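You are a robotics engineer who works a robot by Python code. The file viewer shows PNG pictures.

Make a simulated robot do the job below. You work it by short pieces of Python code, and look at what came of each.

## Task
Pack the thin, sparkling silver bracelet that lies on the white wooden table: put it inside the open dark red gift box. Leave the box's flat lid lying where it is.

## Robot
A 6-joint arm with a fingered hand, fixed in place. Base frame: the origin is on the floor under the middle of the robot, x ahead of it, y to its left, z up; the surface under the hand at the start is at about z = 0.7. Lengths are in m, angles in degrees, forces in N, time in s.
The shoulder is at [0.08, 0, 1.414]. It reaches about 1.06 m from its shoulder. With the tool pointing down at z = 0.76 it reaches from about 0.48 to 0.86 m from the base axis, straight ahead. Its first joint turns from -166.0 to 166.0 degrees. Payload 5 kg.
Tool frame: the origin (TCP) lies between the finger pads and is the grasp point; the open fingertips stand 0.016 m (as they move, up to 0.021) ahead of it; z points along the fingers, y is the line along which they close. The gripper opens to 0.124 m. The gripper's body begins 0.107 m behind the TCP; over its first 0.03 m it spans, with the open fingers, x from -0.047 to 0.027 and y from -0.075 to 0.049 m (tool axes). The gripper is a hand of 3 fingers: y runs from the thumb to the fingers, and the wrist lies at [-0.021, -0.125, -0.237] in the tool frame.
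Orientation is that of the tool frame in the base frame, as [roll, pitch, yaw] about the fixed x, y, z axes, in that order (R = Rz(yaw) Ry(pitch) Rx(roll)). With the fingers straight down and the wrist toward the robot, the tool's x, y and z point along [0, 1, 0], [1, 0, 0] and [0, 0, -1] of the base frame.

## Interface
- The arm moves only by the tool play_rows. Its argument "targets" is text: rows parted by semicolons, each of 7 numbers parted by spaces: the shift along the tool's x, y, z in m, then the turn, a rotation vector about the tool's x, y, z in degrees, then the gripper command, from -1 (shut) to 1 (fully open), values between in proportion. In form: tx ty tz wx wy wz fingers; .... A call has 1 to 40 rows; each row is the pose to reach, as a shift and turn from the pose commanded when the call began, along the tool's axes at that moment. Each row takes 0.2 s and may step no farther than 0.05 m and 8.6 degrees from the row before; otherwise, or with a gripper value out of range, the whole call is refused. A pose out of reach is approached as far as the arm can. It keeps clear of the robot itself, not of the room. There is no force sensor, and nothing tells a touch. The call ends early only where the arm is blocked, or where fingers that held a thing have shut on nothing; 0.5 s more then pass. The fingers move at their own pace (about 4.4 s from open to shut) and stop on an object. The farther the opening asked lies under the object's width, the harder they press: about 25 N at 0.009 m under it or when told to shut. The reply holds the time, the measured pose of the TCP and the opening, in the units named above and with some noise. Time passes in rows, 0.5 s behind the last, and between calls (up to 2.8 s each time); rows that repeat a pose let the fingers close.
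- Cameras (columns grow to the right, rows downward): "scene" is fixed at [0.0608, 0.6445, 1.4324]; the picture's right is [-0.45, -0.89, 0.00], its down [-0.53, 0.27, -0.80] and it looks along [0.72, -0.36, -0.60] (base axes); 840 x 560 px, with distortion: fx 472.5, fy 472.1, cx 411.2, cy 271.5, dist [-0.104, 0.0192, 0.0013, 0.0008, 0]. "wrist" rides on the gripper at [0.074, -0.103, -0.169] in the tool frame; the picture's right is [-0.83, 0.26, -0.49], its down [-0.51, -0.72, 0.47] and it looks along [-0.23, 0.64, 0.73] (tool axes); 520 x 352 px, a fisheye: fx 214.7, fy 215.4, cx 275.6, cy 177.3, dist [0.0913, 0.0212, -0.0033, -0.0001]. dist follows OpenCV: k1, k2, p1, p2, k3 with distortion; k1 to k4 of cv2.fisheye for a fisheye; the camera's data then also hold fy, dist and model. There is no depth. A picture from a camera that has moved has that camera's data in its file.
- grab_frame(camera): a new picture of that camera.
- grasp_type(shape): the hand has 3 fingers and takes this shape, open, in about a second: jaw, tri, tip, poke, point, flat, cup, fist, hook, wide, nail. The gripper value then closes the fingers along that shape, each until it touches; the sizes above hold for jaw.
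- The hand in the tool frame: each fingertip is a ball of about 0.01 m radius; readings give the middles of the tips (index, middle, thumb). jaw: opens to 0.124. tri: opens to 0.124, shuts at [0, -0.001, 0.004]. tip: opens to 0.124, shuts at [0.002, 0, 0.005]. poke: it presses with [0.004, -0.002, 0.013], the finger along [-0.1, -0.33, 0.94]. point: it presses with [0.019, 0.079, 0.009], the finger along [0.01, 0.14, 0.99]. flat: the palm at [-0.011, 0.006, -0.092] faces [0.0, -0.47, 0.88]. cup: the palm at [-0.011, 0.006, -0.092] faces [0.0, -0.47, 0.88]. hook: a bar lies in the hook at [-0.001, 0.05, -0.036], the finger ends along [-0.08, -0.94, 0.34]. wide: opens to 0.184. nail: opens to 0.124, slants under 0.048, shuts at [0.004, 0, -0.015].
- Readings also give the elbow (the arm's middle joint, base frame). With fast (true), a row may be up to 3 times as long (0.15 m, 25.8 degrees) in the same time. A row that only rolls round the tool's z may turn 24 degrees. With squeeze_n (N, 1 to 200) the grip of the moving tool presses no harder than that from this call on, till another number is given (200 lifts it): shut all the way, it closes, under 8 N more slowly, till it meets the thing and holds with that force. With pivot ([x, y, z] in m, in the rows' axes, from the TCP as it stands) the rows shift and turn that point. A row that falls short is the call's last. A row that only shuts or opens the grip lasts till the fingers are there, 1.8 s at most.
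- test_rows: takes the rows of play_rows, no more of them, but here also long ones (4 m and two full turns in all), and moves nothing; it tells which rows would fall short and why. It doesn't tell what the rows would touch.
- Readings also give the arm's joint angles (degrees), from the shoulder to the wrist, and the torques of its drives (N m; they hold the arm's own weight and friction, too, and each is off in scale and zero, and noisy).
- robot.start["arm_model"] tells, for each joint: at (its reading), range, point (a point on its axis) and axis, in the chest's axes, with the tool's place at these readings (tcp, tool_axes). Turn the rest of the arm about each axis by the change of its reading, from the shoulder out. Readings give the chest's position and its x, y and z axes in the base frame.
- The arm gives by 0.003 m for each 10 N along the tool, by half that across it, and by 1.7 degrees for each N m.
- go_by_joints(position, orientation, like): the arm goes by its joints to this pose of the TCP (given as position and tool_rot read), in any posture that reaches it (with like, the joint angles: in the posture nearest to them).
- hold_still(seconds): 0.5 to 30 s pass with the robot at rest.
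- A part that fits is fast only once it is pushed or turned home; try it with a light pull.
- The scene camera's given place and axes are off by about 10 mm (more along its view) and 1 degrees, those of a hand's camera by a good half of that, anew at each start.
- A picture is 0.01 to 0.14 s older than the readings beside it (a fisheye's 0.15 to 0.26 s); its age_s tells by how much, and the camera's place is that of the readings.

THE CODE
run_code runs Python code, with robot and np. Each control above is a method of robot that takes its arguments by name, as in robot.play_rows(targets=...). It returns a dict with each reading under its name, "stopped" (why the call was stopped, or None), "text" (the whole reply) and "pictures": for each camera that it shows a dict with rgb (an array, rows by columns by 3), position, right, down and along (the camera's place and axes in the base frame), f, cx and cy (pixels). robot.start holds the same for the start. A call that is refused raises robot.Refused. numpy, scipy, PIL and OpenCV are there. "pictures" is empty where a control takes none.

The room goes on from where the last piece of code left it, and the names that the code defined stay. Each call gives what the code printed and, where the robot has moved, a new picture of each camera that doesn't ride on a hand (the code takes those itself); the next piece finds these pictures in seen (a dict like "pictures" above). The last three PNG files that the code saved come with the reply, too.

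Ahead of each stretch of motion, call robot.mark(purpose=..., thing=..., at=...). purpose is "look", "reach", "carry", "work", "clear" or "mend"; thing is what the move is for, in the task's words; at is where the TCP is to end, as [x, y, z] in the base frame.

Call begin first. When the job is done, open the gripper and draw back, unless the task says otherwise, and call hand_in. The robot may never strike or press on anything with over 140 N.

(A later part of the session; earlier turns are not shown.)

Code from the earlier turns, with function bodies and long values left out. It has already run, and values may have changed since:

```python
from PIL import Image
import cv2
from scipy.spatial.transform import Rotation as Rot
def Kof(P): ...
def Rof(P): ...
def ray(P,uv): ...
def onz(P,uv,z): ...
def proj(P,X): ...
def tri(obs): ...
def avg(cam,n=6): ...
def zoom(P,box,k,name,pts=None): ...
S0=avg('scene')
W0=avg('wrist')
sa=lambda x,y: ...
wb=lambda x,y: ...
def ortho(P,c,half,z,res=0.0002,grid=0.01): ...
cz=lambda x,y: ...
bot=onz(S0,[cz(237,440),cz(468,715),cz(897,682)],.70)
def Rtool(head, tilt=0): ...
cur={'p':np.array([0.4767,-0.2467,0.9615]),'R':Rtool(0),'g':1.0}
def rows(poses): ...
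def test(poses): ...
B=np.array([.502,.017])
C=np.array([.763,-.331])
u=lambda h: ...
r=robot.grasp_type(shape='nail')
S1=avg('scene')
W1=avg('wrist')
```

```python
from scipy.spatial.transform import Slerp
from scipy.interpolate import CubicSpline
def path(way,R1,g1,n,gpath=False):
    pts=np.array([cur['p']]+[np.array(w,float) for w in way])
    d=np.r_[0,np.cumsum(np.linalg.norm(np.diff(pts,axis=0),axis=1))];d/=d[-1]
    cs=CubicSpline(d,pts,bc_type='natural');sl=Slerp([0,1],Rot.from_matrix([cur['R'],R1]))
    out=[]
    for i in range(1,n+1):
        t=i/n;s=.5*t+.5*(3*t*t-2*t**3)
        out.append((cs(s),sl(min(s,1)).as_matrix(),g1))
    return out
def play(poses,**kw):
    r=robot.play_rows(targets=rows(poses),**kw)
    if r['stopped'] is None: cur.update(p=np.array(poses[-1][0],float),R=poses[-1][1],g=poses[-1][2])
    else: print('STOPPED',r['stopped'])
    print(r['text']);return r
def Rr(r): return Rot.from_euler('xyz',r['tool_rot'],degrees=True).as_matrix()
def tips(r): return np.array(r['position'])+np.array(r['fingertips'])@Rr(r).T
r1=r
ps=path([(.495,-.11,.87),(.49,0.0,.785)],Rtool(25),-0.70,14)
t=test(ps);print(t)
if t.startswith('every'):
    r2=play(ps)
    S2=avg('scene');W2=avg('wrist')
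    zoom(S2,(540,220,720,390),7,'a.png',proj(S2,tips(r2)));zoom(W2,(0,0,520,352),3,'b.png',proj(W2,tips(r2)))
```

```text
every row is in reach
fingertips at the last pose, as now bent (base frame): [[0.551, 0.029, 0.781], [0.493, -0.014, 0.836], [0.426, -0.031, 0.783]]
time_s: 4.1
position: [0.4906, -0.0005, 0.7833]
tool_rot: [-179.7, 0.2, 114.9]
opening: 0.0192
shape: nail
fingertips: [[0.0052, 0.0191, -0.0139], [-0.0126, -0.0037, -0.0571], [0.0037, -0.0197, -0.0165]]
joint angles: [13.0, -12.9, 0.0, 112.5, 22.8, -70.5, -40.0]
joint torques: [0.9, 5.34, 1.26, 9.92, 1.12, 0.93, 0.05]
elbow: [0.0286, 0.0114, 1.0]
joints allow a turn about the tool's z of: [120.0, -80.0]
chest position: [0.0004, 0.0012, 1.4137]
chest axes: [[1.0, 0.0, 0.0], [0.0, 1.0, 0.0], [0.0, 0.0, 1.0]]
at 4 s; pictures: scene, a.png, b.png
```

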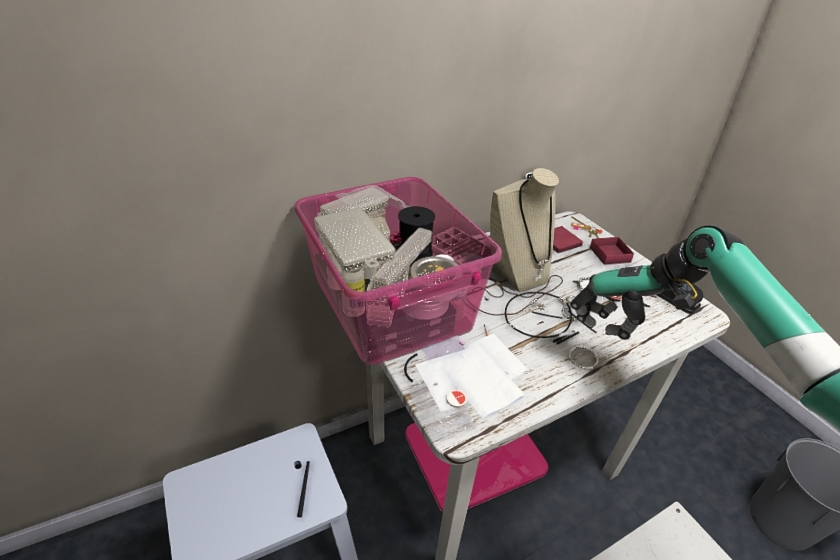

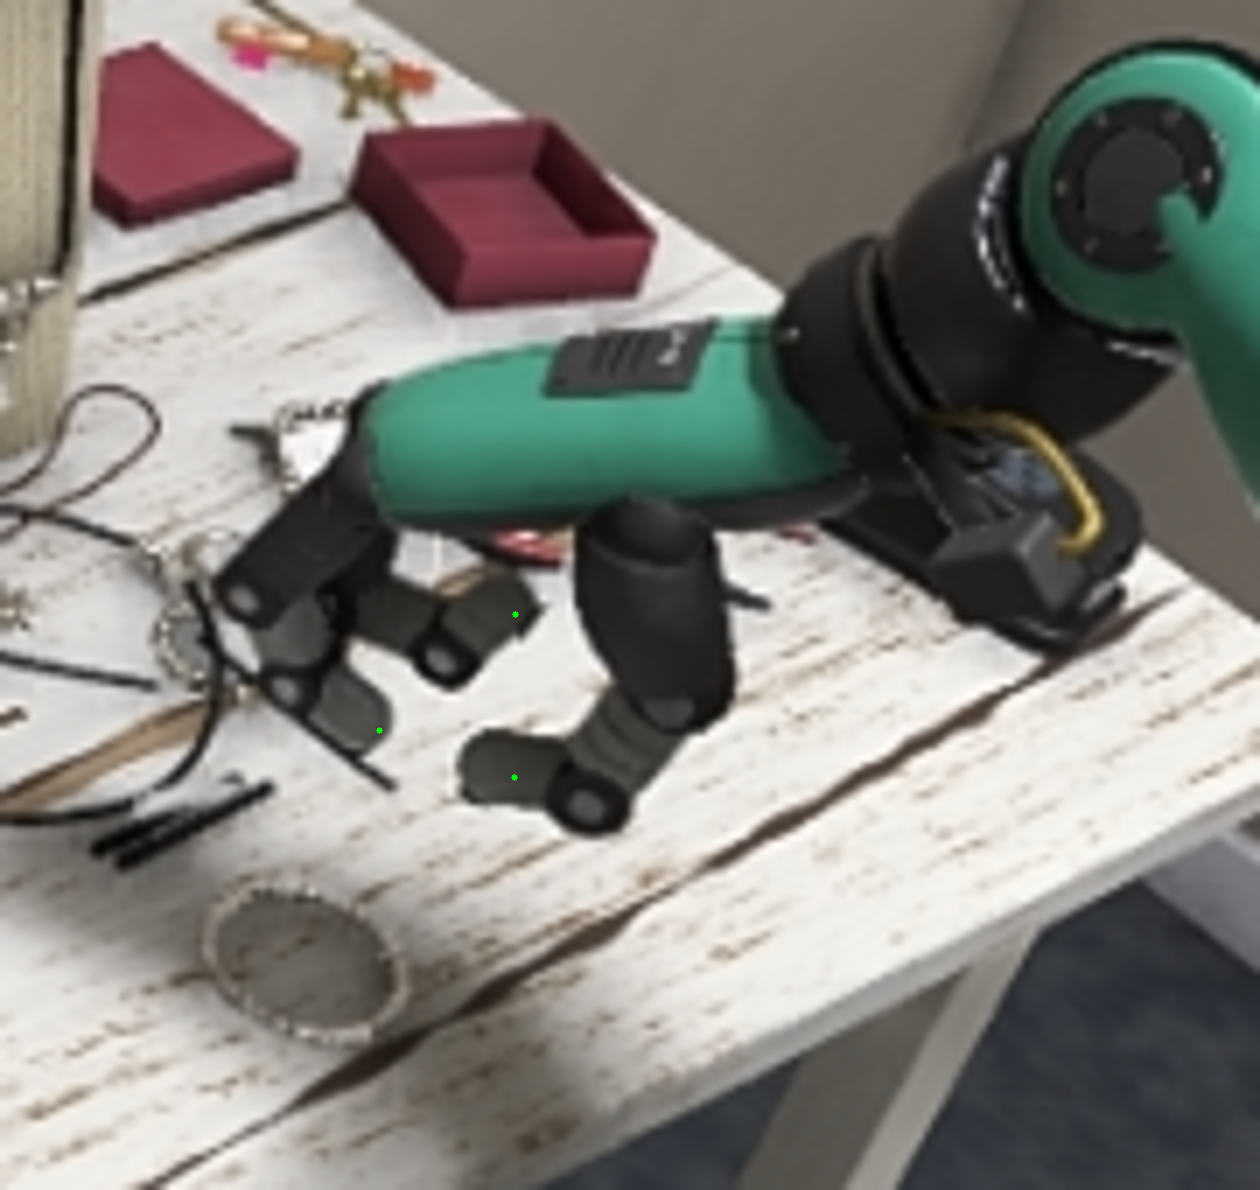

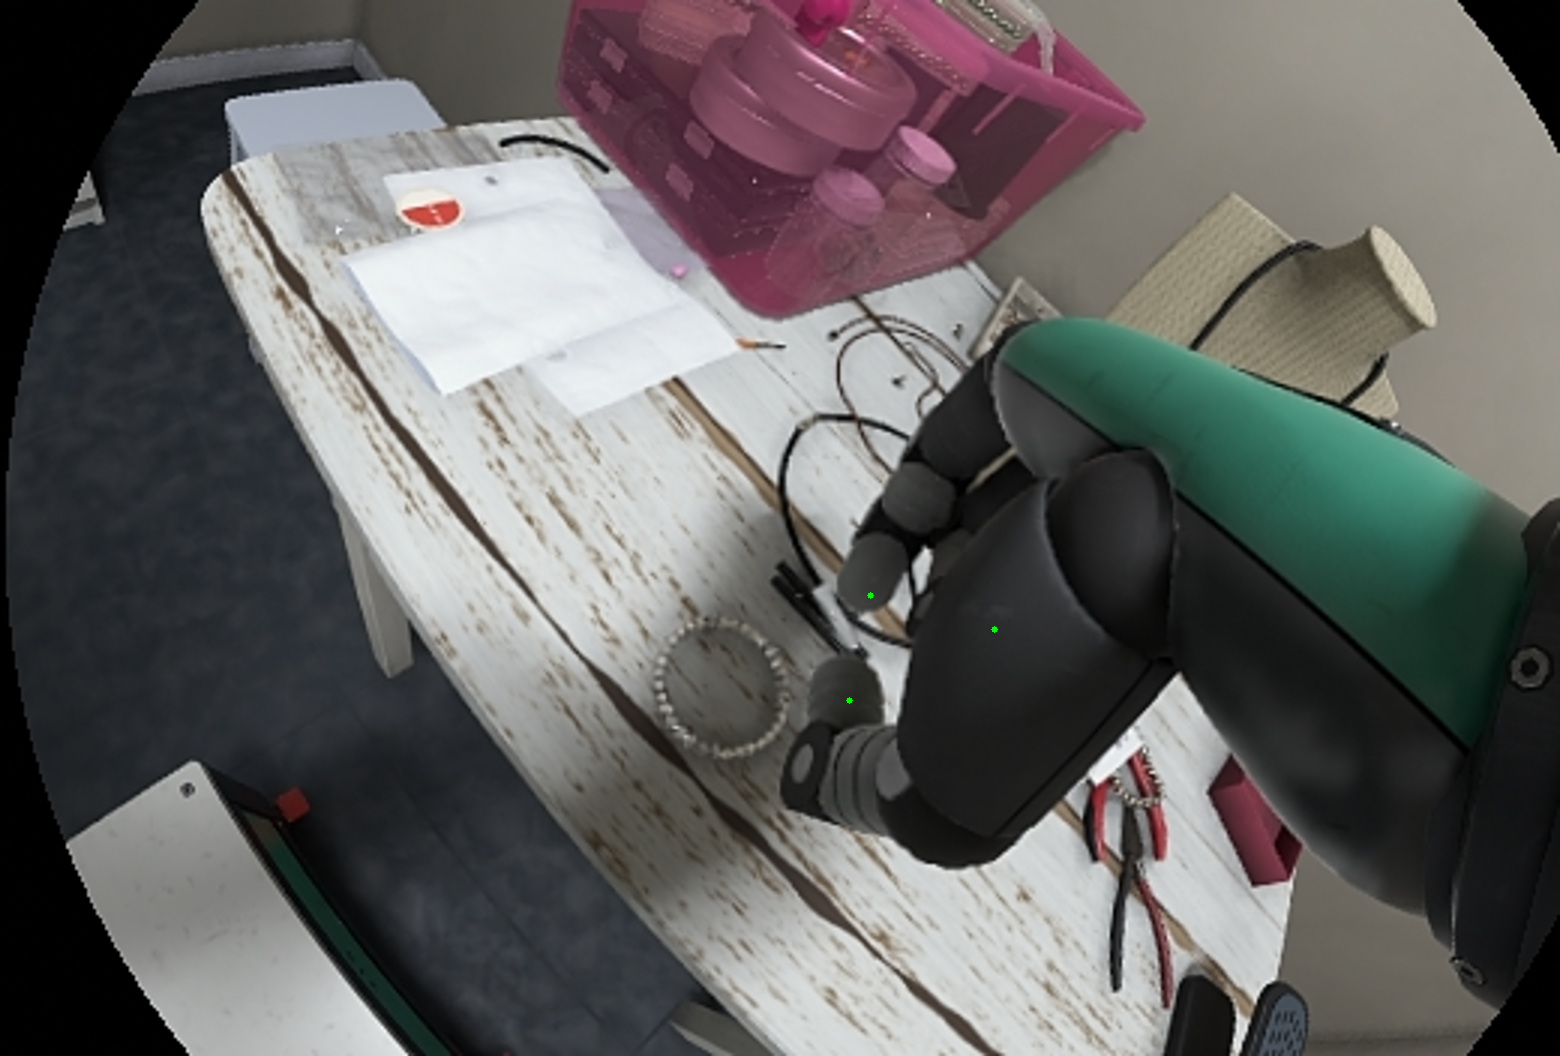

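```python
def orth(P,c,half,z,res):
    n=int(round(2*half/res)); g=(np.arange(n)+.5)*res-half
    X=np.stack([np.repeat((c[0]-g)[:,None],n,1),np.repeat((c[1]-g)[None],n,0),np.full((n,n),z)],-1)
    uv=proj(P,X.reshape(-1,3)).reshape(n,n,2).astype(np.float32)
    return cv2.remap(P['rgb'],uv[...,0],uv[...,1],cv2.INTER_CUBIC)
Image.fromarray(np.hstack([ortho(P,(.62,0),.3,.702,.001,.05) for P in(S0,W0,W2)])).save('a.png')
zoom(S2,(565,285,655,345),16,'b.png',proj(S2,tips(r2)));zoom(W2,(240,150,340,290),9,'c.png',proj(W2,tips(r2)))
for i in range(3):
    p=robot.grab_frame(camera='wrist');print(p['pictures']['wrist']['position'],p['pictures']['wrist']['along'],p['text'])
print(Rr(r2).T@(W2['position']-r2['position']),Rr(r1).T@(W1['position']-r1['position']))
```

```text
[0.3659 0.0246 0.9523] [ 0.6769  0.0563 -0.734 ] taken
[0.3659 0.0246 0.9523] [ 0.6769  0.0563 -0.734 ] taken
[0.3659 0.0246 0.9523] [ 0.6769  0.0563 -0.734 ] taken
[ 0.07467959 -0.10342523 -0.16872249] [ 0.0741 -0.1017 -0.1692]
at 4 s; pictures: a.png, b.png, c.png
```

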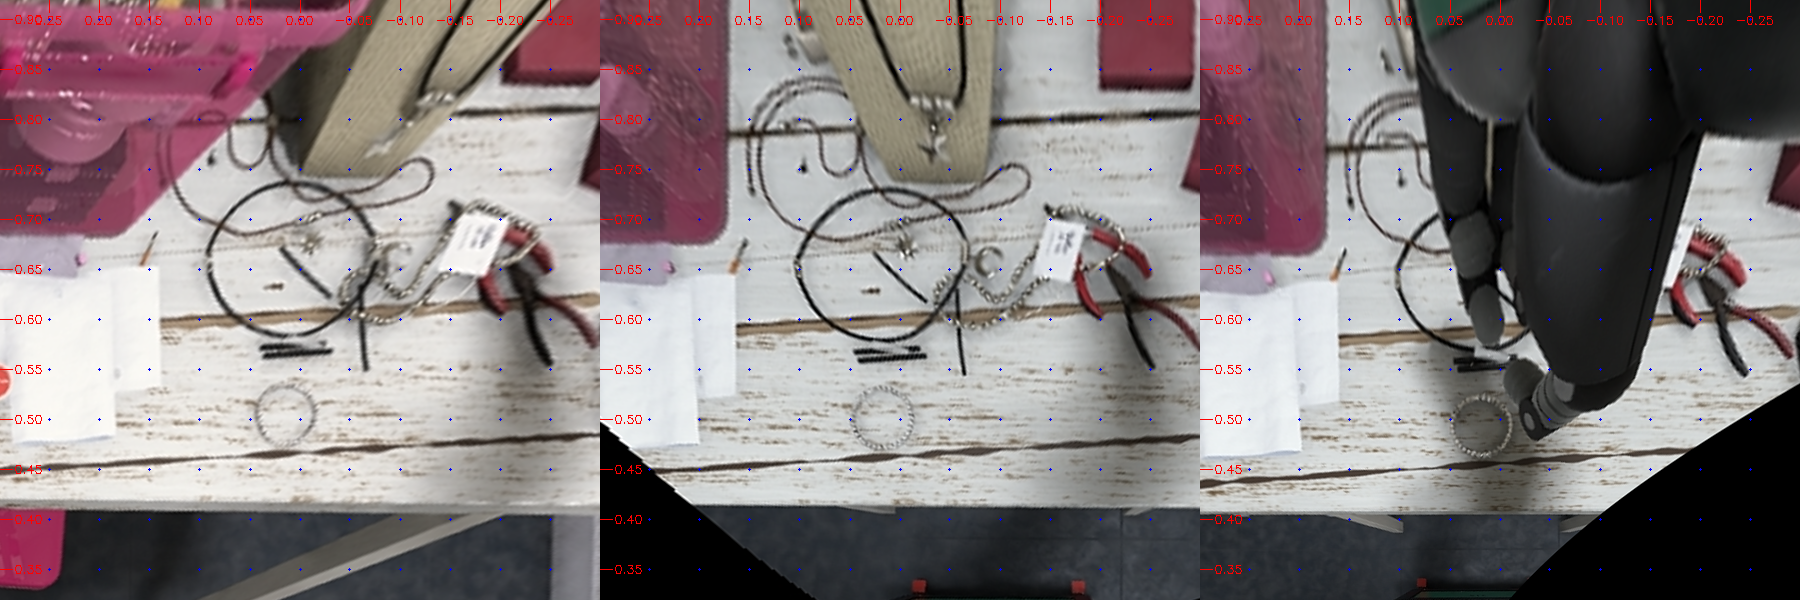

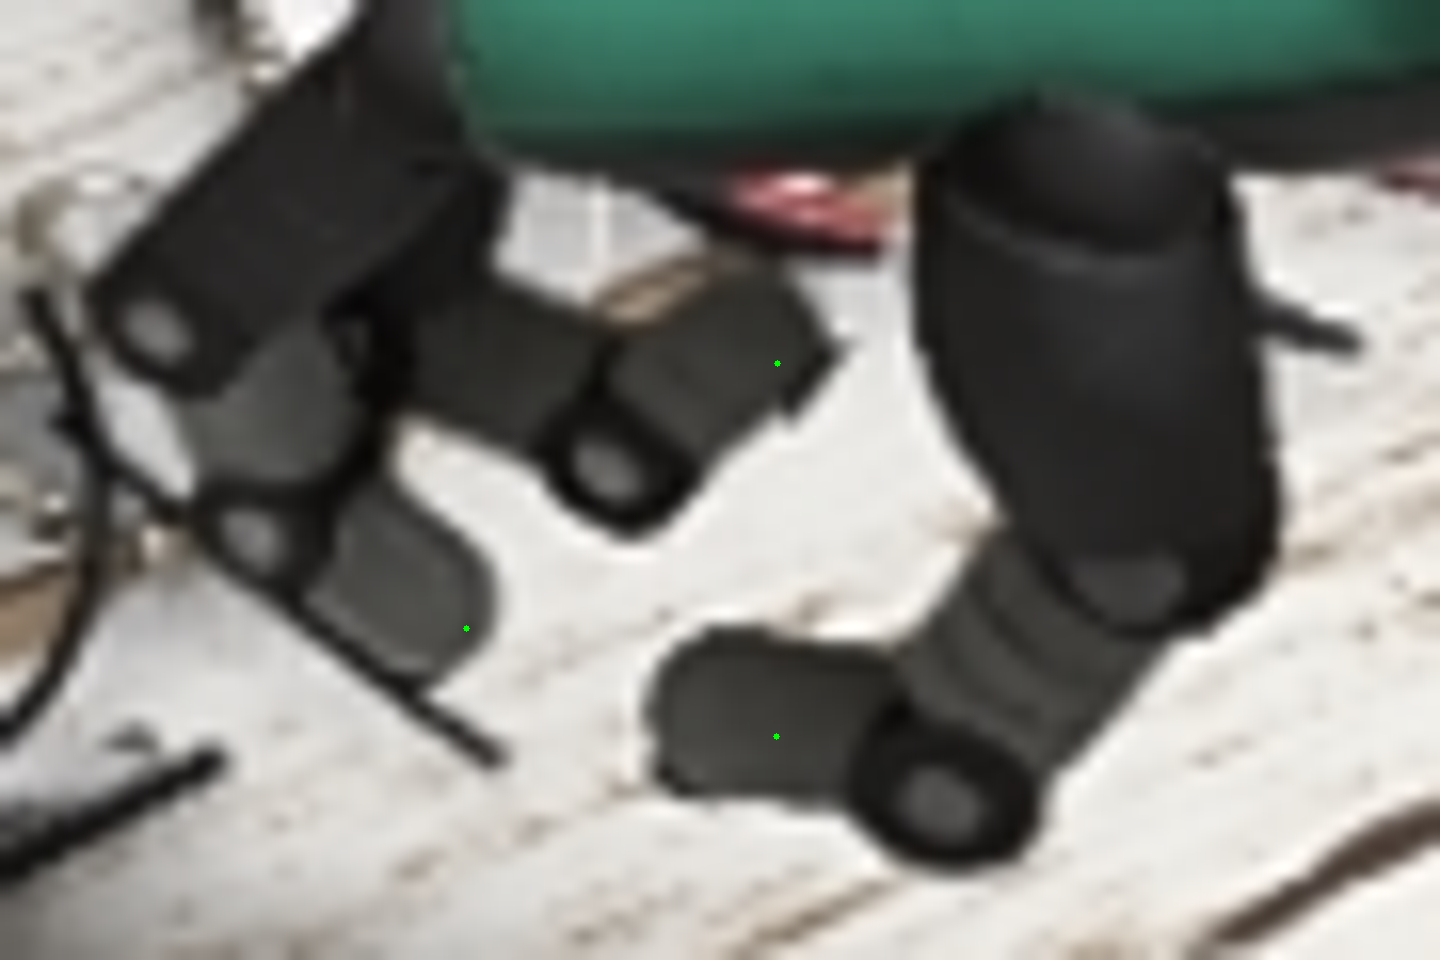

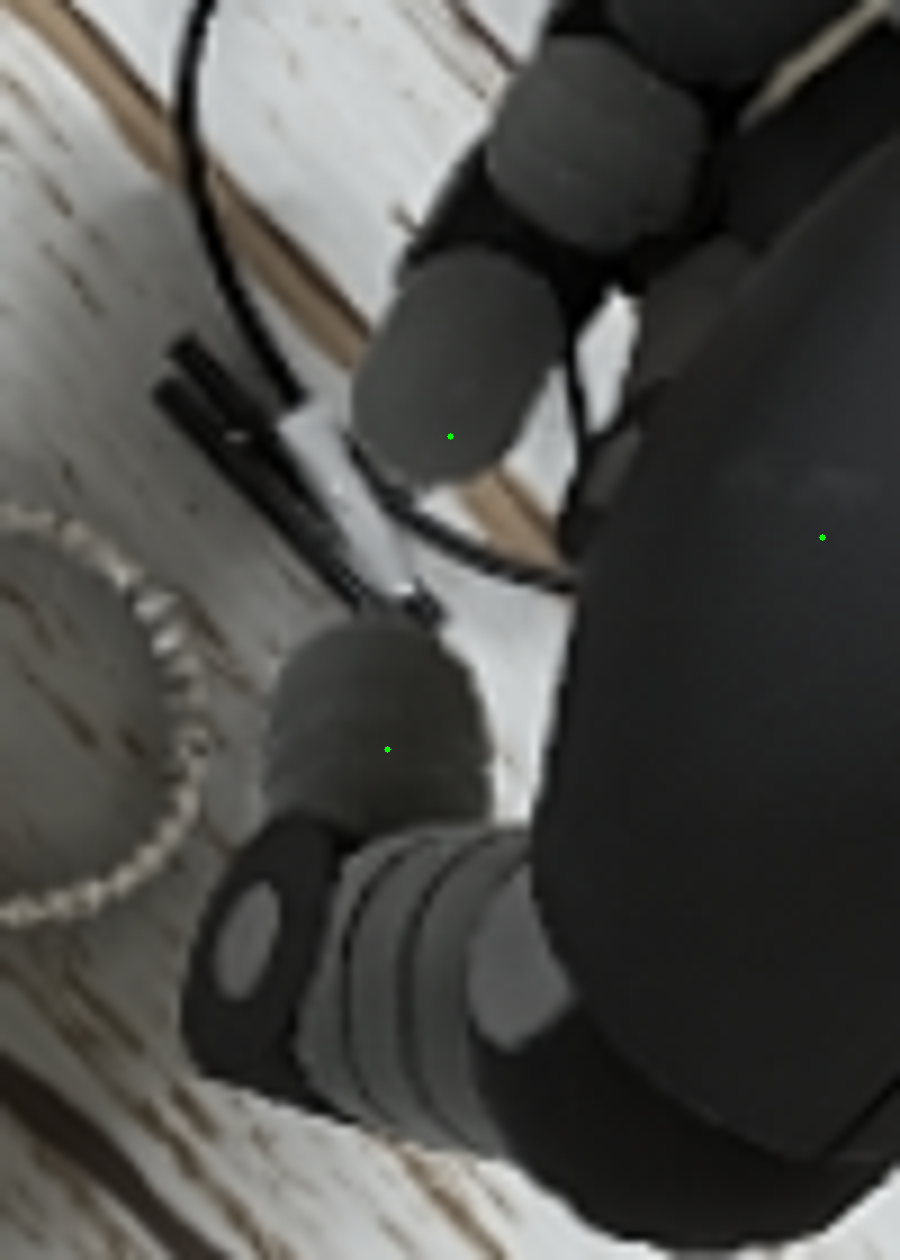

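```python
from scipy.optimize import least_squares
def hp(im):
    g=np.log(cv2.cvtColor(im,cv2.COLOR_RGB2GRAY).astype(np.float32)+20)
    return cv2.GaussianBlur(g,(0,0),2.0)-cv2.GaussianBlur(g,(0,0),10)
def match(Pa,Pb,c,z,h=.018,sr=.018,res=.0005):
    for P in(Pa,Pb):
        uv=proj(P,[[c[0]+a,c[1]+b,z] for a in(-h,h) for b in(-h,h)]);H,Wd=P['rgb'].shape[:2]
        if (uv<0).any() or (uv[:,0]>Wd).any() or (uv[:,1]>H).any(): return None
    m=int(round(sr/res))
    A=hp(orth(Pa,c,h+sr,z,res))[m:-m,m:-m];Bm=hp(orth(Pb,c,h+sr,z,res))
    M=cv2.matchTemplate(Bm,A,cv2.TM_CCOEFF_NORMED);i,j=np.unravel_index(M.argmax(),M.shape)
    if min(i,j)<1 or max(i,j)>=M.shape[0]-1 or M[i,j]<.8: return None
    di=.5*(M[i-1,j]-M[i+1,j])/(M[i-1,j]-2*M[i,j]+M[i+1,j]);dj=.5*(M[i,j-1]-M[i,j+1])/(M[i,j-1]-2*M[i,j]+M[i,j+1])
    return proj(Pa,[*c,z])[0],proj(Pb,[c[0]-(i+di-m)*res,c[1]-(j+dj-m)*res,z])[0]
cands=[(x,y) for x in(.435,.45) for y in np.arange(-.36,.3,.03)]+[(x,y) for x in(.48,.51) for y in list(np.arange(-.28,-.035,.03))+[.07,.1,.125]]+[(x,y) for x in(.54,.57) for y in(-.2,-.17,-.14,-.11,.07,.1,.12)]+[(.6,.12),(.6,.1),(.63,.03),(.79,.16),(.62,-.29),(.69,-.29),(.69,-.32),(.77,-.17),(.77,-.2),(.77,-.23),(.74,-.2),(.8,-.2),(.8,-.25),(.53,-.28)]
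views={'S':(S0,None),'W0':(W0,r1),'W2':(W2,r2)}
M=[]
for a,b in(('W0','S'),('W0','W2'),('W2','S')):
    ms=[match(views[a][0],views[b][0],c,.70) for c in cands];ms=[m for m in ms if m is not None]
    M.append((a,b,np.array([m[0] for m in ms]),np.array([m[1] for m in ms])));print(a,b,len(ms))
z16=lambda x,y:(565+x/16-.5,285+y/16-.5);z9=lambda x,y:(240+x/9-.5,150+y/9-.5);z7=lambda x,y:(660+x/7-.5,130+y/7-.5)
T=[('S',tips(r2)[0],z16(415,605),1.),('S',tips(r2)[2],z16(728,712),1.),('S',tips(r2)[1],z16(742,337),1.),
   ('S',tips(r1)[0],z7(191,615),1.),('S',tips(r1)[1],z7(495,565),1.),('S',tips(r1)[2],z7(615,853),1.),
   ('W2',tips(r2)[0],z9(440,400),2.),('W2',tips(r2)[2],z9(376,722),2.)]
def adj(P,t,w):
    Q=dict(P);R=Rof(P);Q['position']=P['position']+R@t;R=R@Rot.from_rotvec(w).as_matrix()
    Q['right'],Q['down'],Q['along']=R.T;return Q
def cams(x):
    out={};i=13
    for k,(P,r) in views.items():
        if r is None: out[k]=adj(P,x[1:4],x[4:7])
        else: out[k]=adj(P,x[7:10]+x[i:i+3],x[10:13]+x[i+3:i+6]);i+=6
    return out
zprior=[.70,.02]
def resid(x):
    c=cams(x);o=[[(x[0]-zprior[0])/zprior[1]],x[1:4]/np.array([.007,.007,.012]),x[4:7]/np.radians(.7),x[7:10]/.004,x[10:13]/np.radians(.45)]
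    e=x[13:].reshape(-1,6);o+=[(e[:,:3]/.0006).ravel(),(e[:,3:]/np.radians(.1)).ravel()]
    for a,b,ua,ub in M:
        d=(onz(c[a],ua,x[0])-onz(c[b],ub,x[0]))[:,:2]/np.array([.0006,.001]);d=d.ravel();o.append(np.sign(d)*np.sqrt(np.log1p(d*d)))
    for k,X,uv,s in T:o.append((proj(c[k],X)[0]-uv)/s)
    return np.concatenate(o)
def fit():
    x0=np.zeros(13+6*(len(views)-1));x0[0]=.70
    f=least_squares(resid,x0,x_scale=.001);sd=np.sqrt(np.diag(np.linalg.inv(f.jac.T@f.jac)))
    x=f.x;print('z',x[0].round(4),sd[0].round(4),'S',x[1:4].round(4),np.degrees(x[4:7]).round(2),'W',x[7:10].round(4),np.degrees(x[10:13]).round(2),'cost',f.cost,len(f.fun))
    c=cams(x)
    for a,b,ua,ub in M:print(a,b,np.median(abs(onz(c[a],ua,x[0])-onz(c[b],ub,x[0])),0).round(5))
    for k,X,uv,s in T:print(k,(proj(c[k],X)[0]-uv).round(1),end=' ')
    return x
X=fit();c=cams(X);zt=X[0]
Image.fromarray(np.hstack([ortho(c[k],(.5,.017),.06,zt+.0025) for k in c])).save('a.png')
```

```text
W0 S 82
W0 W2 46
W2 S 50
z 0.6979 0.0017 S [-0.0147  0.005  -0.0098] [-0.68  0.62 -1.69] W [ 0.0017  0.0028 -0.0017] [ 0.01  0.01 -0.72] cost 68.96063717014496 397
W0 S [9.0e-05 2.7e-04 0.0e+00]
W0 W2 [0.00013 0.00023 0.     ]
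W2 S [0.00014 0.00025 0.     ]
S [ 1.2 -1.9] S [ 0.5 -1.5] S [ 0.5 -0.9] S [-0.3  0.9] S [ 0.2 -0.1] S [-2.1  0.9] W2 [-2.2  0.9] W2 [-2.8 -0.9]
at 4 s; pictures: a.png
```

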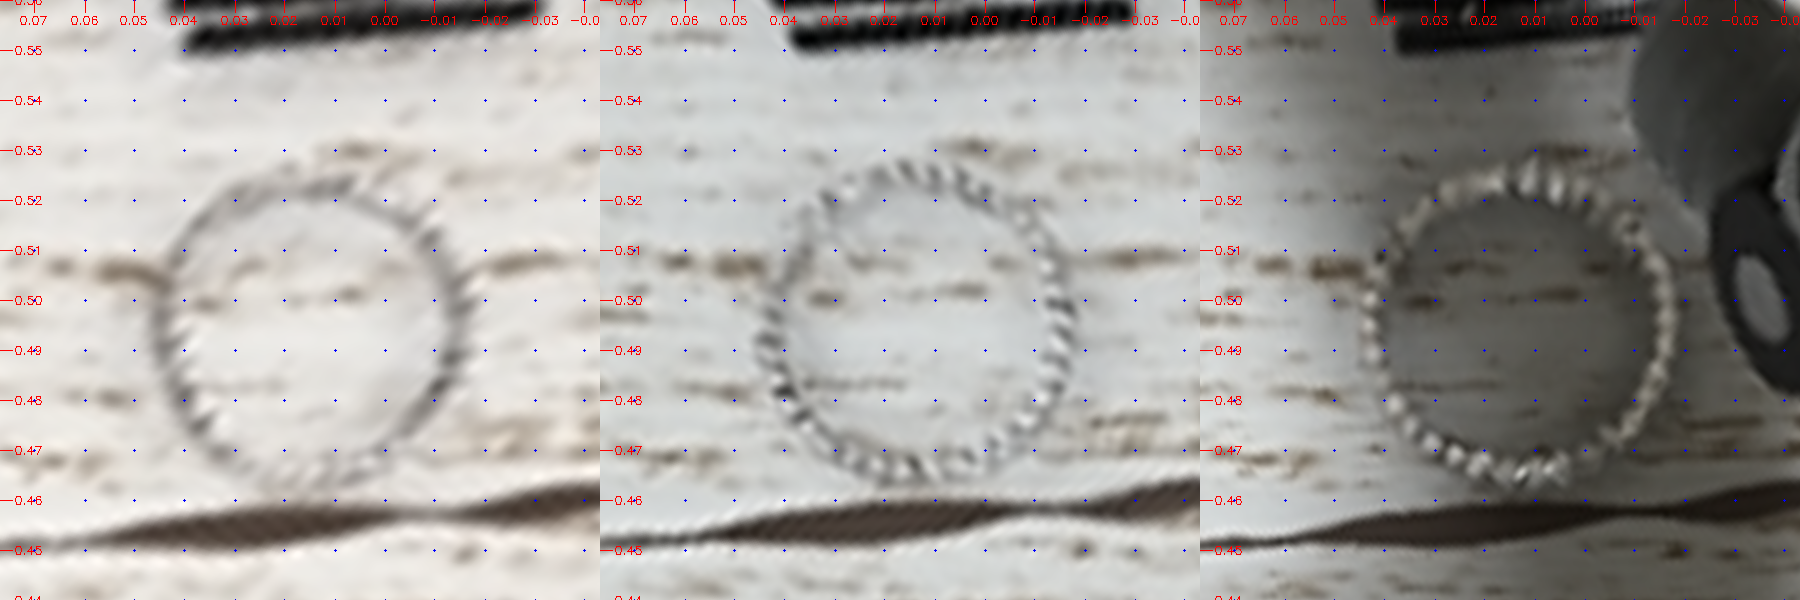

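```python
def cS(P): return adj(P,X[1:4],X[4:7])
def cW(P): return adj(P,X[7:10],X[10:13])
def side(P,r,x0=.004,res=.0002):
    ys=np.arange(.09,-.09,-res);zs=np.arange(-.11,.04,res);Y,Z=np.meshgrid(ys,zs)
    Xw=np.array(r['position'])+np.stack([np.full_like(Y,x0),Y,Z],-1).reshape(-1,3)@Rr(r).T
    uv=proj(P,Xw).reshape(*Y.shape,2).astype(np.float32);im=cv2.remap(P['rgb'],uv[...,0],uv[...,1],cv2.INTER_CUBIC)
    im=(255*(im/255.)**.7).astype(np.uint8)
    for z in np.arange(-.1,.04,.01):
        i=int((z+.11)/res);cv2.putText(im,'%.2f'%z,(2,i+4),0,.4,(255,0,0),1)
        for y in np.arange(-.08,.09,.01):cv2.circle(im,(int((.09-y)/res),i),1,(0,0,255),-1)
    for y in np.arange(-.08,.09,.01):cv2.putText(im,'%.2f'%y,(int((.09-y)/res)-15,14),0,.4,(255,0,0),1)
    for t in r['fingertips']:cv2.circle(im,(int((.09-t[1])/res),int((t[2]+.11)/res)),int(.01/res),(0,255,0),1)
    return im
Image.fromarray(np.hstack([side(cS(S2),r2,.004),side(cS(S2),r2,.015)])).save('a.png')
zoom(W1,(255,145,320,210),15,'b.png');zoom(W2,(390,240,450,305),15,'c.png')
bot=onz(c['S'],[cz(237,440),cz(468,715),cz(897,682)],zt);print(bot.round(4),np.linalg.norm(np.diff(bot,axis=0),axis=1))
for h in(.028,.03,.032):
    top=onz(c['S'],[cz(277,305),cz(510,575),cz(943,538),cz(697,266)],zt+h);print(h,top.round(4),top.mean(0))
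```

```text
[[ 0.8132 -0.3058  0.6979]
 [ 0.7323 -0.2831  0.6979]
 [ 0.7079 -0.3626  0.6979]] [0.08397688 0.08323849]
0.028 [[ 0.8143 -0.307   0.7259]
 [ 0.734  -0.2841  0.7259]
 [ 0.7108 -0.365   0.7259]
 [ 0.7928 -0.3904  0.7259]] [ 0.76294689 -0.33661463  0.72586711]
0.03 [[ 0.8121 -0.3042  0.7279]
 [ 0.7321 -0.2814  0.7279]
 [ 0.7089 -0.3621  0.7279]
 [ 0.7907 -0.3874  0.7279]] [ 0.76095584 -0.3337936   0.72786711]
0.032 [[ 0.81   -0.3015  0.7299]
 [ 0.7301 -0.2787  0.7299]
 [ 0.7071 -0.3592  0.7299]
 [ 0.7886 -0.3844  0.7299]] [ 0.7589648  -0.33097258  0.72986711]
at 4 s; pictures: a.png, b.png, c.png
```

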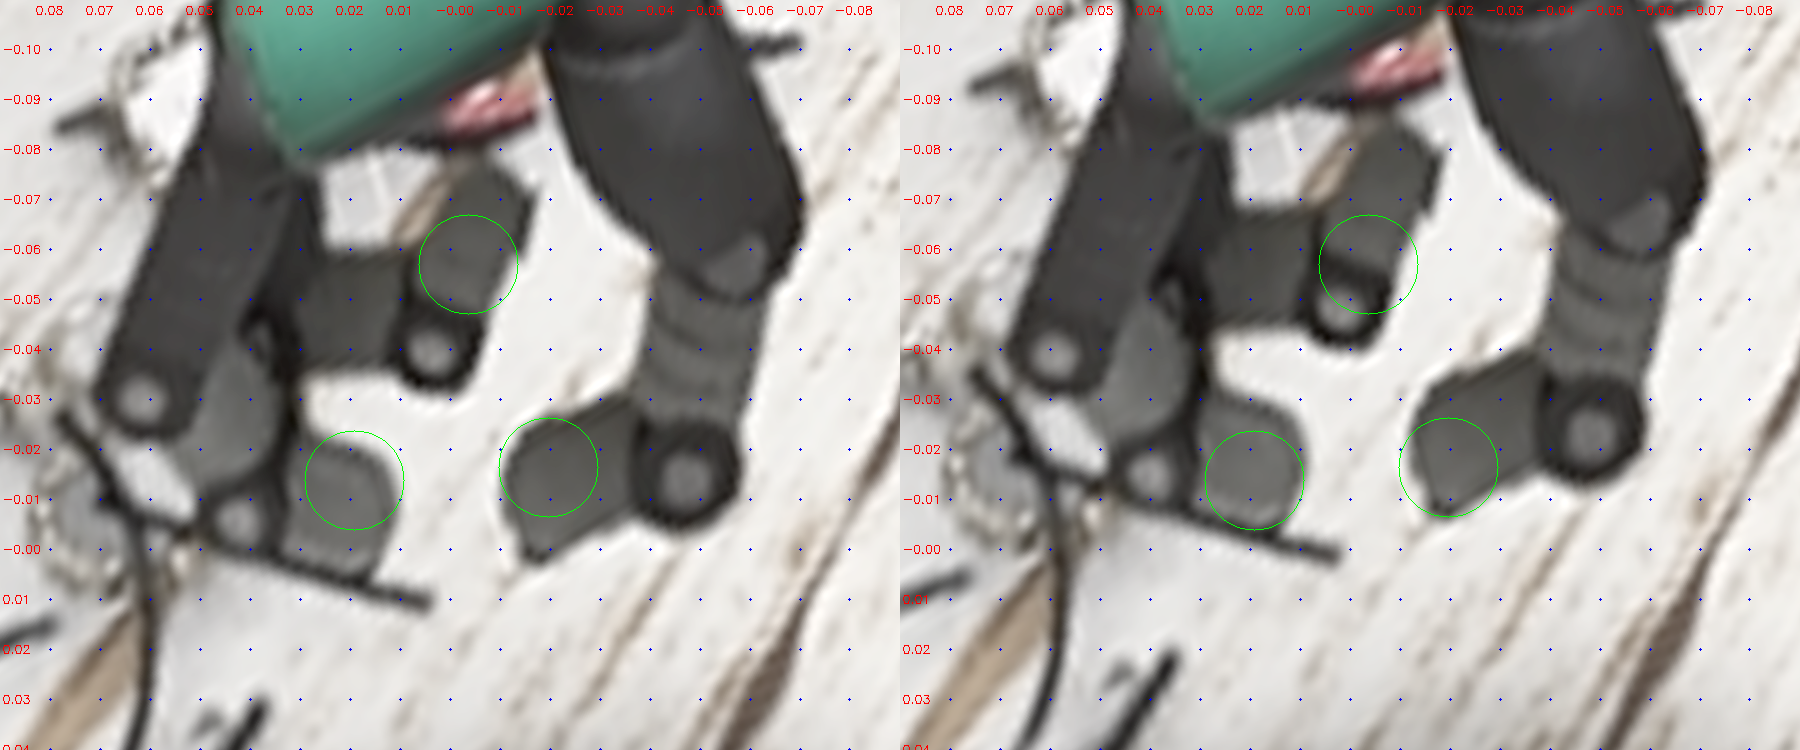

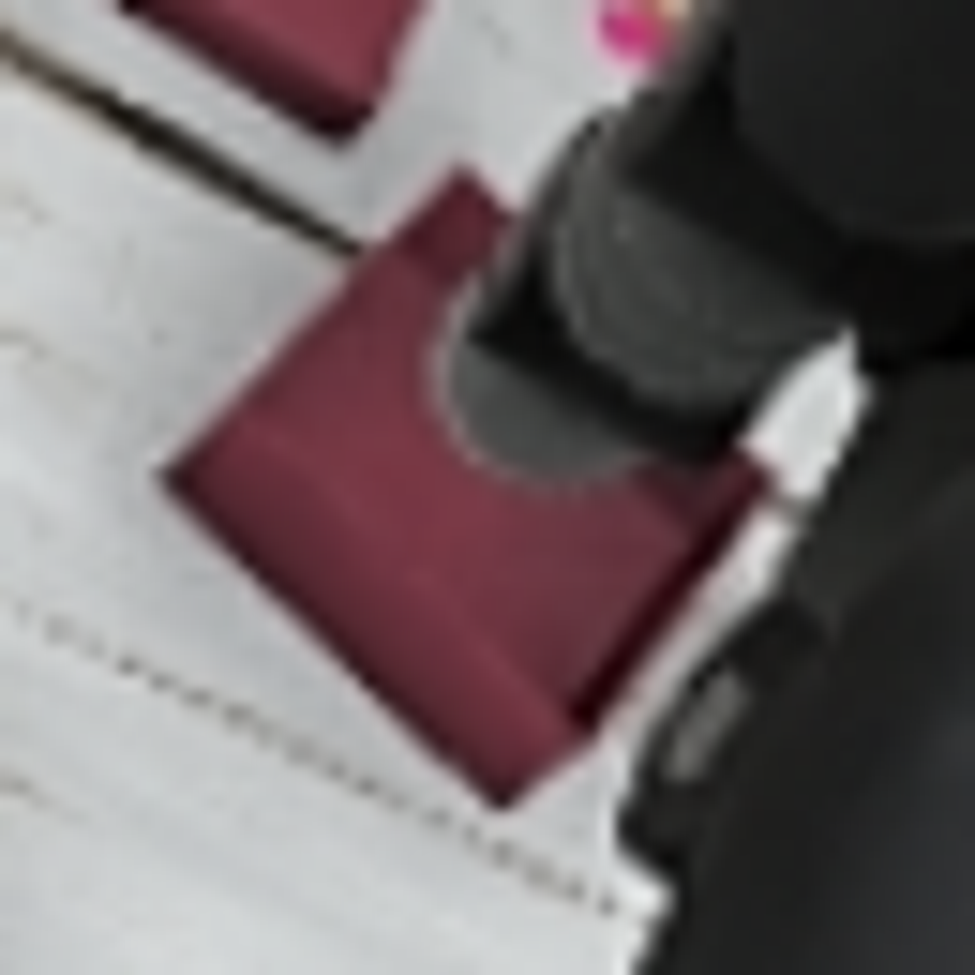

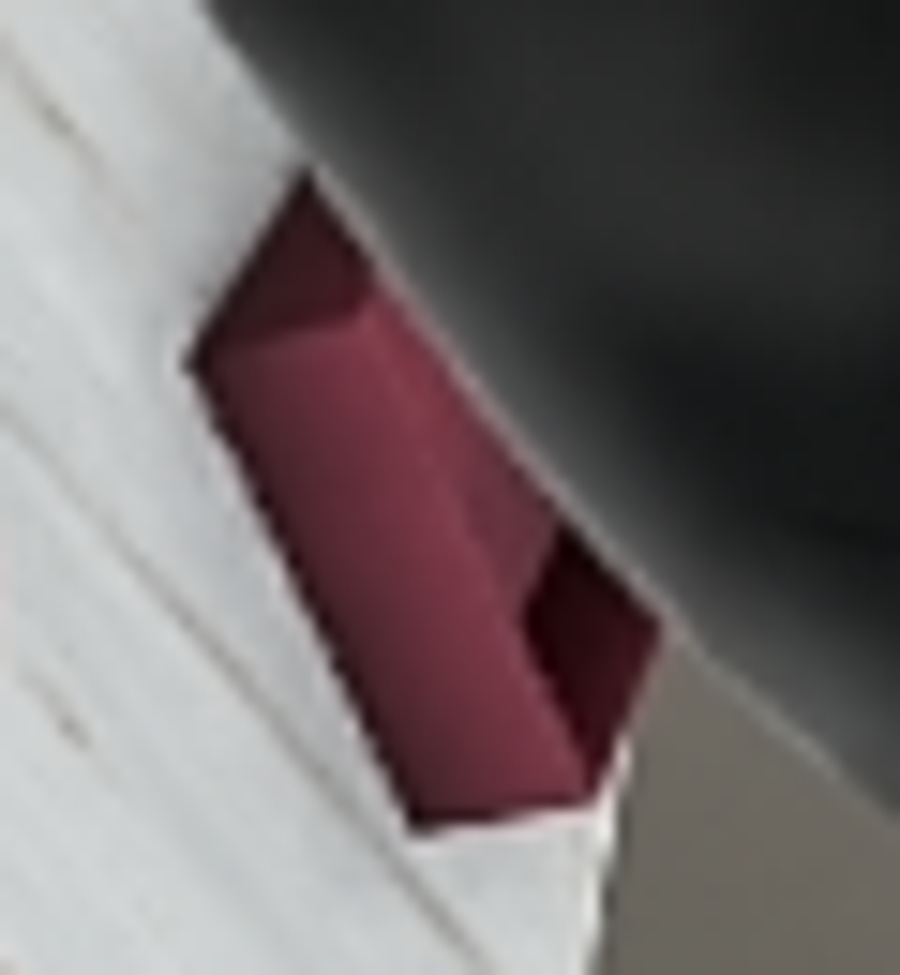

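```python
def side2(P,r,i,res=.0001,h=.03):
    t=np.array(r['fingertips'][i]);ys=t[1]-np.arange(-h,h,res);zs=t[2]+np.arange(-h,h,res);Y,Z=np.meshgrid(ys,zs)
    Xw=np.array(r['position'])+np.stack([np.full_like(Y,t[0]),Y,Z],-1).reshape(-1,3)@Rr(r).T
    uv=proj(P,Xw).reshape(*Y.shape,2).astype(np.float32);im=cv2.remap(P['rgb'],uv[...,0],uv[...,1],cv2.INTER_LANCZOS4)
    im=(255*(im/255.)**.6).astype(np.uint8);n=int(h/res)
    cv2.circle(im,(n,n),int(.01/res),(0,255,0),1)
    for a in range(0,2*n,50):
        for b in range(0,2*n,50):cv2.circle(im,(a,b),1,(0,0,255),-1)
    return im
Image.fromarray(np.vstack([np.hstack([side2(cS(S1),r1,i) for i in range(3)]),np.hstack([side2(cS(S2),r2,i) for i in range(3)])])).save('a.png')
def gam(P,g=.55):Q=dict(P);Q['rgb']=(255*(P['rgb']/255.)**g).astype(np.uint8);return Q
zoom(gam(W1),(230,260,300,320),14,'b.png');zoom(gam(W2),(255,170,315,250),14,'c.png')
B=np.array([.495,.0135]);C=np.array([.7607,-.3338])
for h in(45,50,55):
    q=B+.0292*u(h);print('pick',h,test([([*q,z],Rtool(h),0) for z in(.76,.73,.695)])[:90])
for h in(-17,-30,-45,-55,-62):
  for t in(10,22):
    q=C+.026*u(h)
    print('place',h,t,test([([*q,z],Rtool(h,t),0) for z in(.78,.735,.725,.715)]).split('\n')[0])
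```

```text
pick 45 every row is in reach
fingertips at the last pose, as now bent (base frame): [[0.526, 0.05
pick 50 every row is in reach
fingertips at the last pose, as now bent (base frame): [[0.523, 0.05
pick 55 every row is in reach
fingertips at the last pose, as now bent (base frame): [[0.519, 0.05
place -17 10 would fall short: row 4 (row 4: the arm is stretched; short by 0.009 m and 0.0 degrees; no clear posture reaches the last pose from here)
place -17 22 would fall short: row 4 (row 4: the arm is stretched; short by 0.004 m and 0.0 degrees; another posture of the arm reaches the last pose)
place -30 10 every row is in reach
place -30 22 every row is in reach
place -45 10 every row is in reach
place -45 22 every row is in reach
place -55 10 would fall short: row 4 (row 4: the arm is stretched; short by 0.011 m and 0.0 degrees; no clear posture reaches the last pose from here)
place -55 22 would fall short: row 4 (row 4: the arm is stretched; short by 0.009 m and 0.0 degrees; no clear posture reaches the last pose from here)
place -62 10 would fall short: row 2, 3, 4 (row 2: the arm is stretched; short by 0.003 m and 0.0 degrees; no clear posture reaches the last pose from here)
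place -62 22 would fall short: row 2, 3, 4 (row 2: the arm is stretched; short by 0.004 m and 0.0 degrees; no clear posture reaches the last pose from here)
at 4 s; pictures: scene, a.png, b.png, c.png
```

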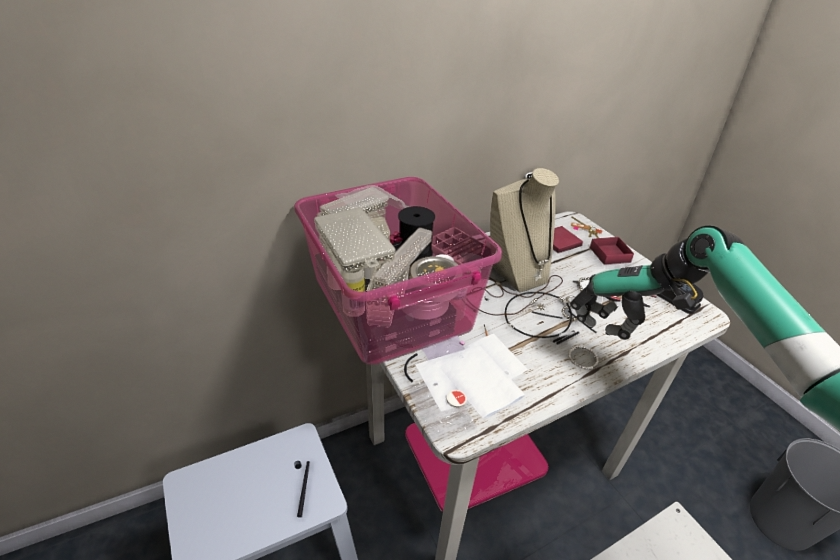

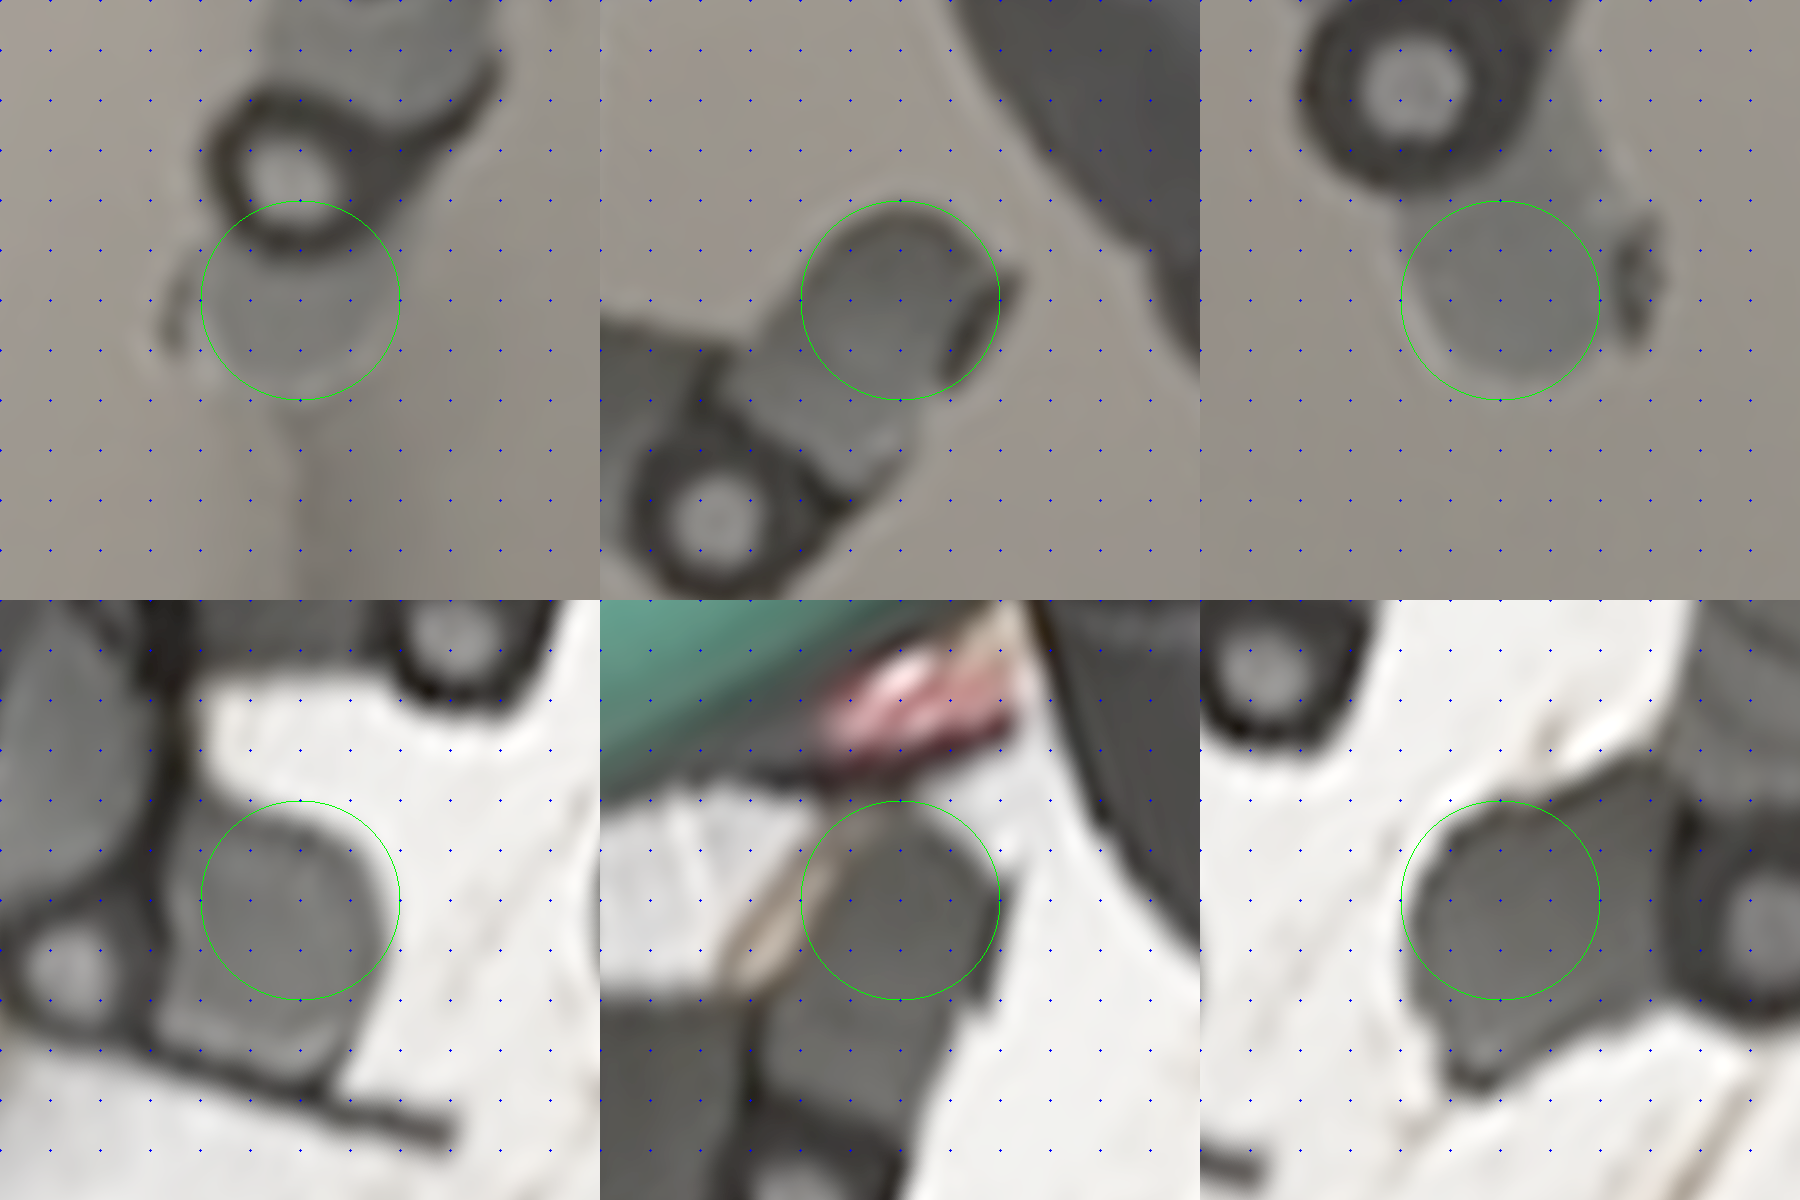

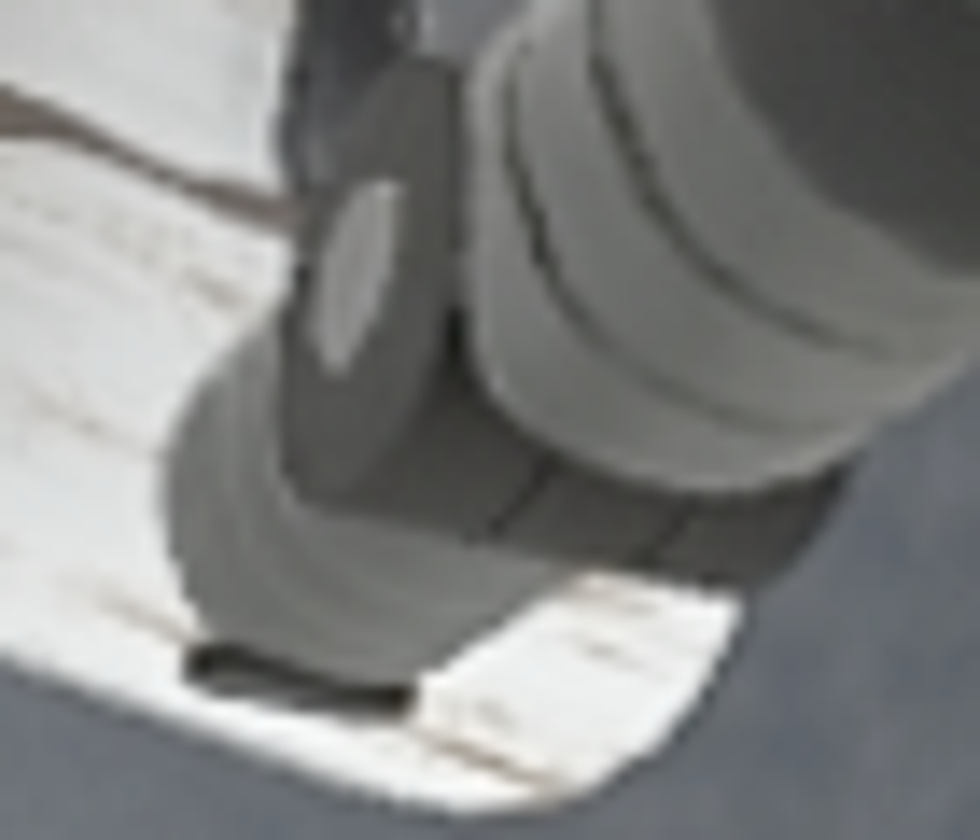

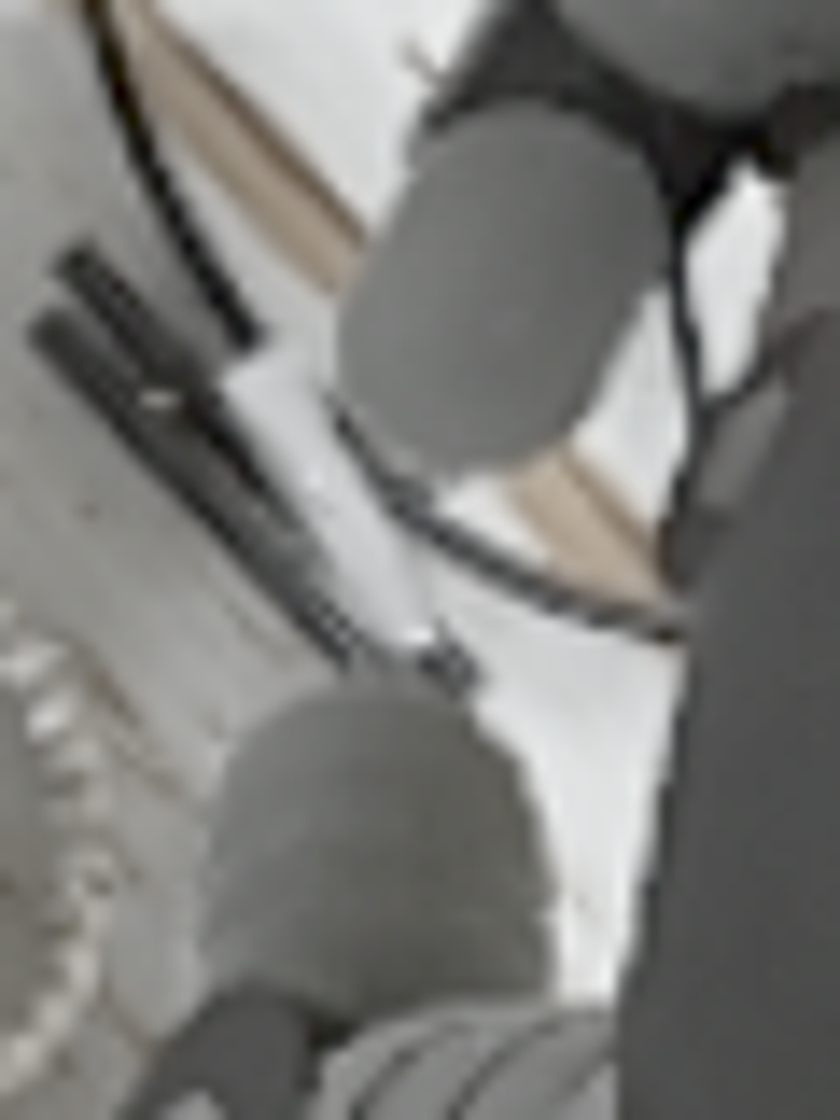

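```python
for h in(-50,-55,-62):
  for t in(0,5):
    print('place',h,t,test([([*(C-.003*u(h+90)),z],Rtool(h,t),0) for z in(.76,.725,.72,.715,.71)]).split('\n')[0])
H=50
q=B-.003*u(H+90)
robot.mark(purpose='reach',thing='silver bracelet',at=[float(q[0]),float(q[1]),0.698])
ps=path([(*q,.742)],Rtool(H),-0.19,5)
t=test(ps);print(t)
if t.startswith('every'):
    r3=play(ps)
    S3=avg('scene');W3=avg('wrist')
    Image.fromarray(side(cS(S3),r3,.003)).save('a.png');zoom(W3,(0,0,520,352),3,'b.png',proj(cW(W3),tips(r3)))
```

```text
place -50 0 every row is in reach
place -50 5 every row is in reach
place -55 0 would fall short: row 5 (row 5: the arm is stretched; short by 0.004 m and 0.0 degrees; no clear posture reaches the last pose from here)
place -55 5 every row is in reach
place -62 0 would fall short: row 3, 4, 5 (row 3: the arm is stretched; short by 0.004 m and 0.0 degrees; no clear posture reaches the last pose from here)
place -62 5 would fall short: row 5 (row 5: the arm is stretched; short by 0.005 m and 0.0 degrees; no clear posture reaches the last pose from here)
every row is in reach
fingertips at the last pose, as now bent (base frame): [[0.506, 0.029, 0.756], [0.505, 0.0, 0.799], [0.483, -0.002, 0.759]]
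time_s: 5.6
position: [0.4979, 0.0102, 0.7428]
tool_rot: [-180.0, 0.1, 140.1]
opening: 0.0501
shape: nail
fingertips: [[0.0024, 0.0349, -0.0124], [-0.0126, -0.0037, -0.0571], [0.0037, -0.0359, -0.0142]]
joint angles: [15.6, -5.7, 0.0, 99.2, 34.0, -78.5, -68.2]
joint torques: [0.34, 8.0, 0.87, 9.89, 1.6, 0.5, -0.08]
elbow: [0.079, -0.0001, 0.9962]
joints allow a turn about the tool's z of: [160.0, -70.0]
chest position: [0.0003, 0.0012, 1.4137]
chest axes: [[1.0, 0.0, 0.0001], [0.0, 1.0, 0.0], [-0.0001, 0.0, 1.0]]
at 6 s; pictures: scene, a.png, b.png
```

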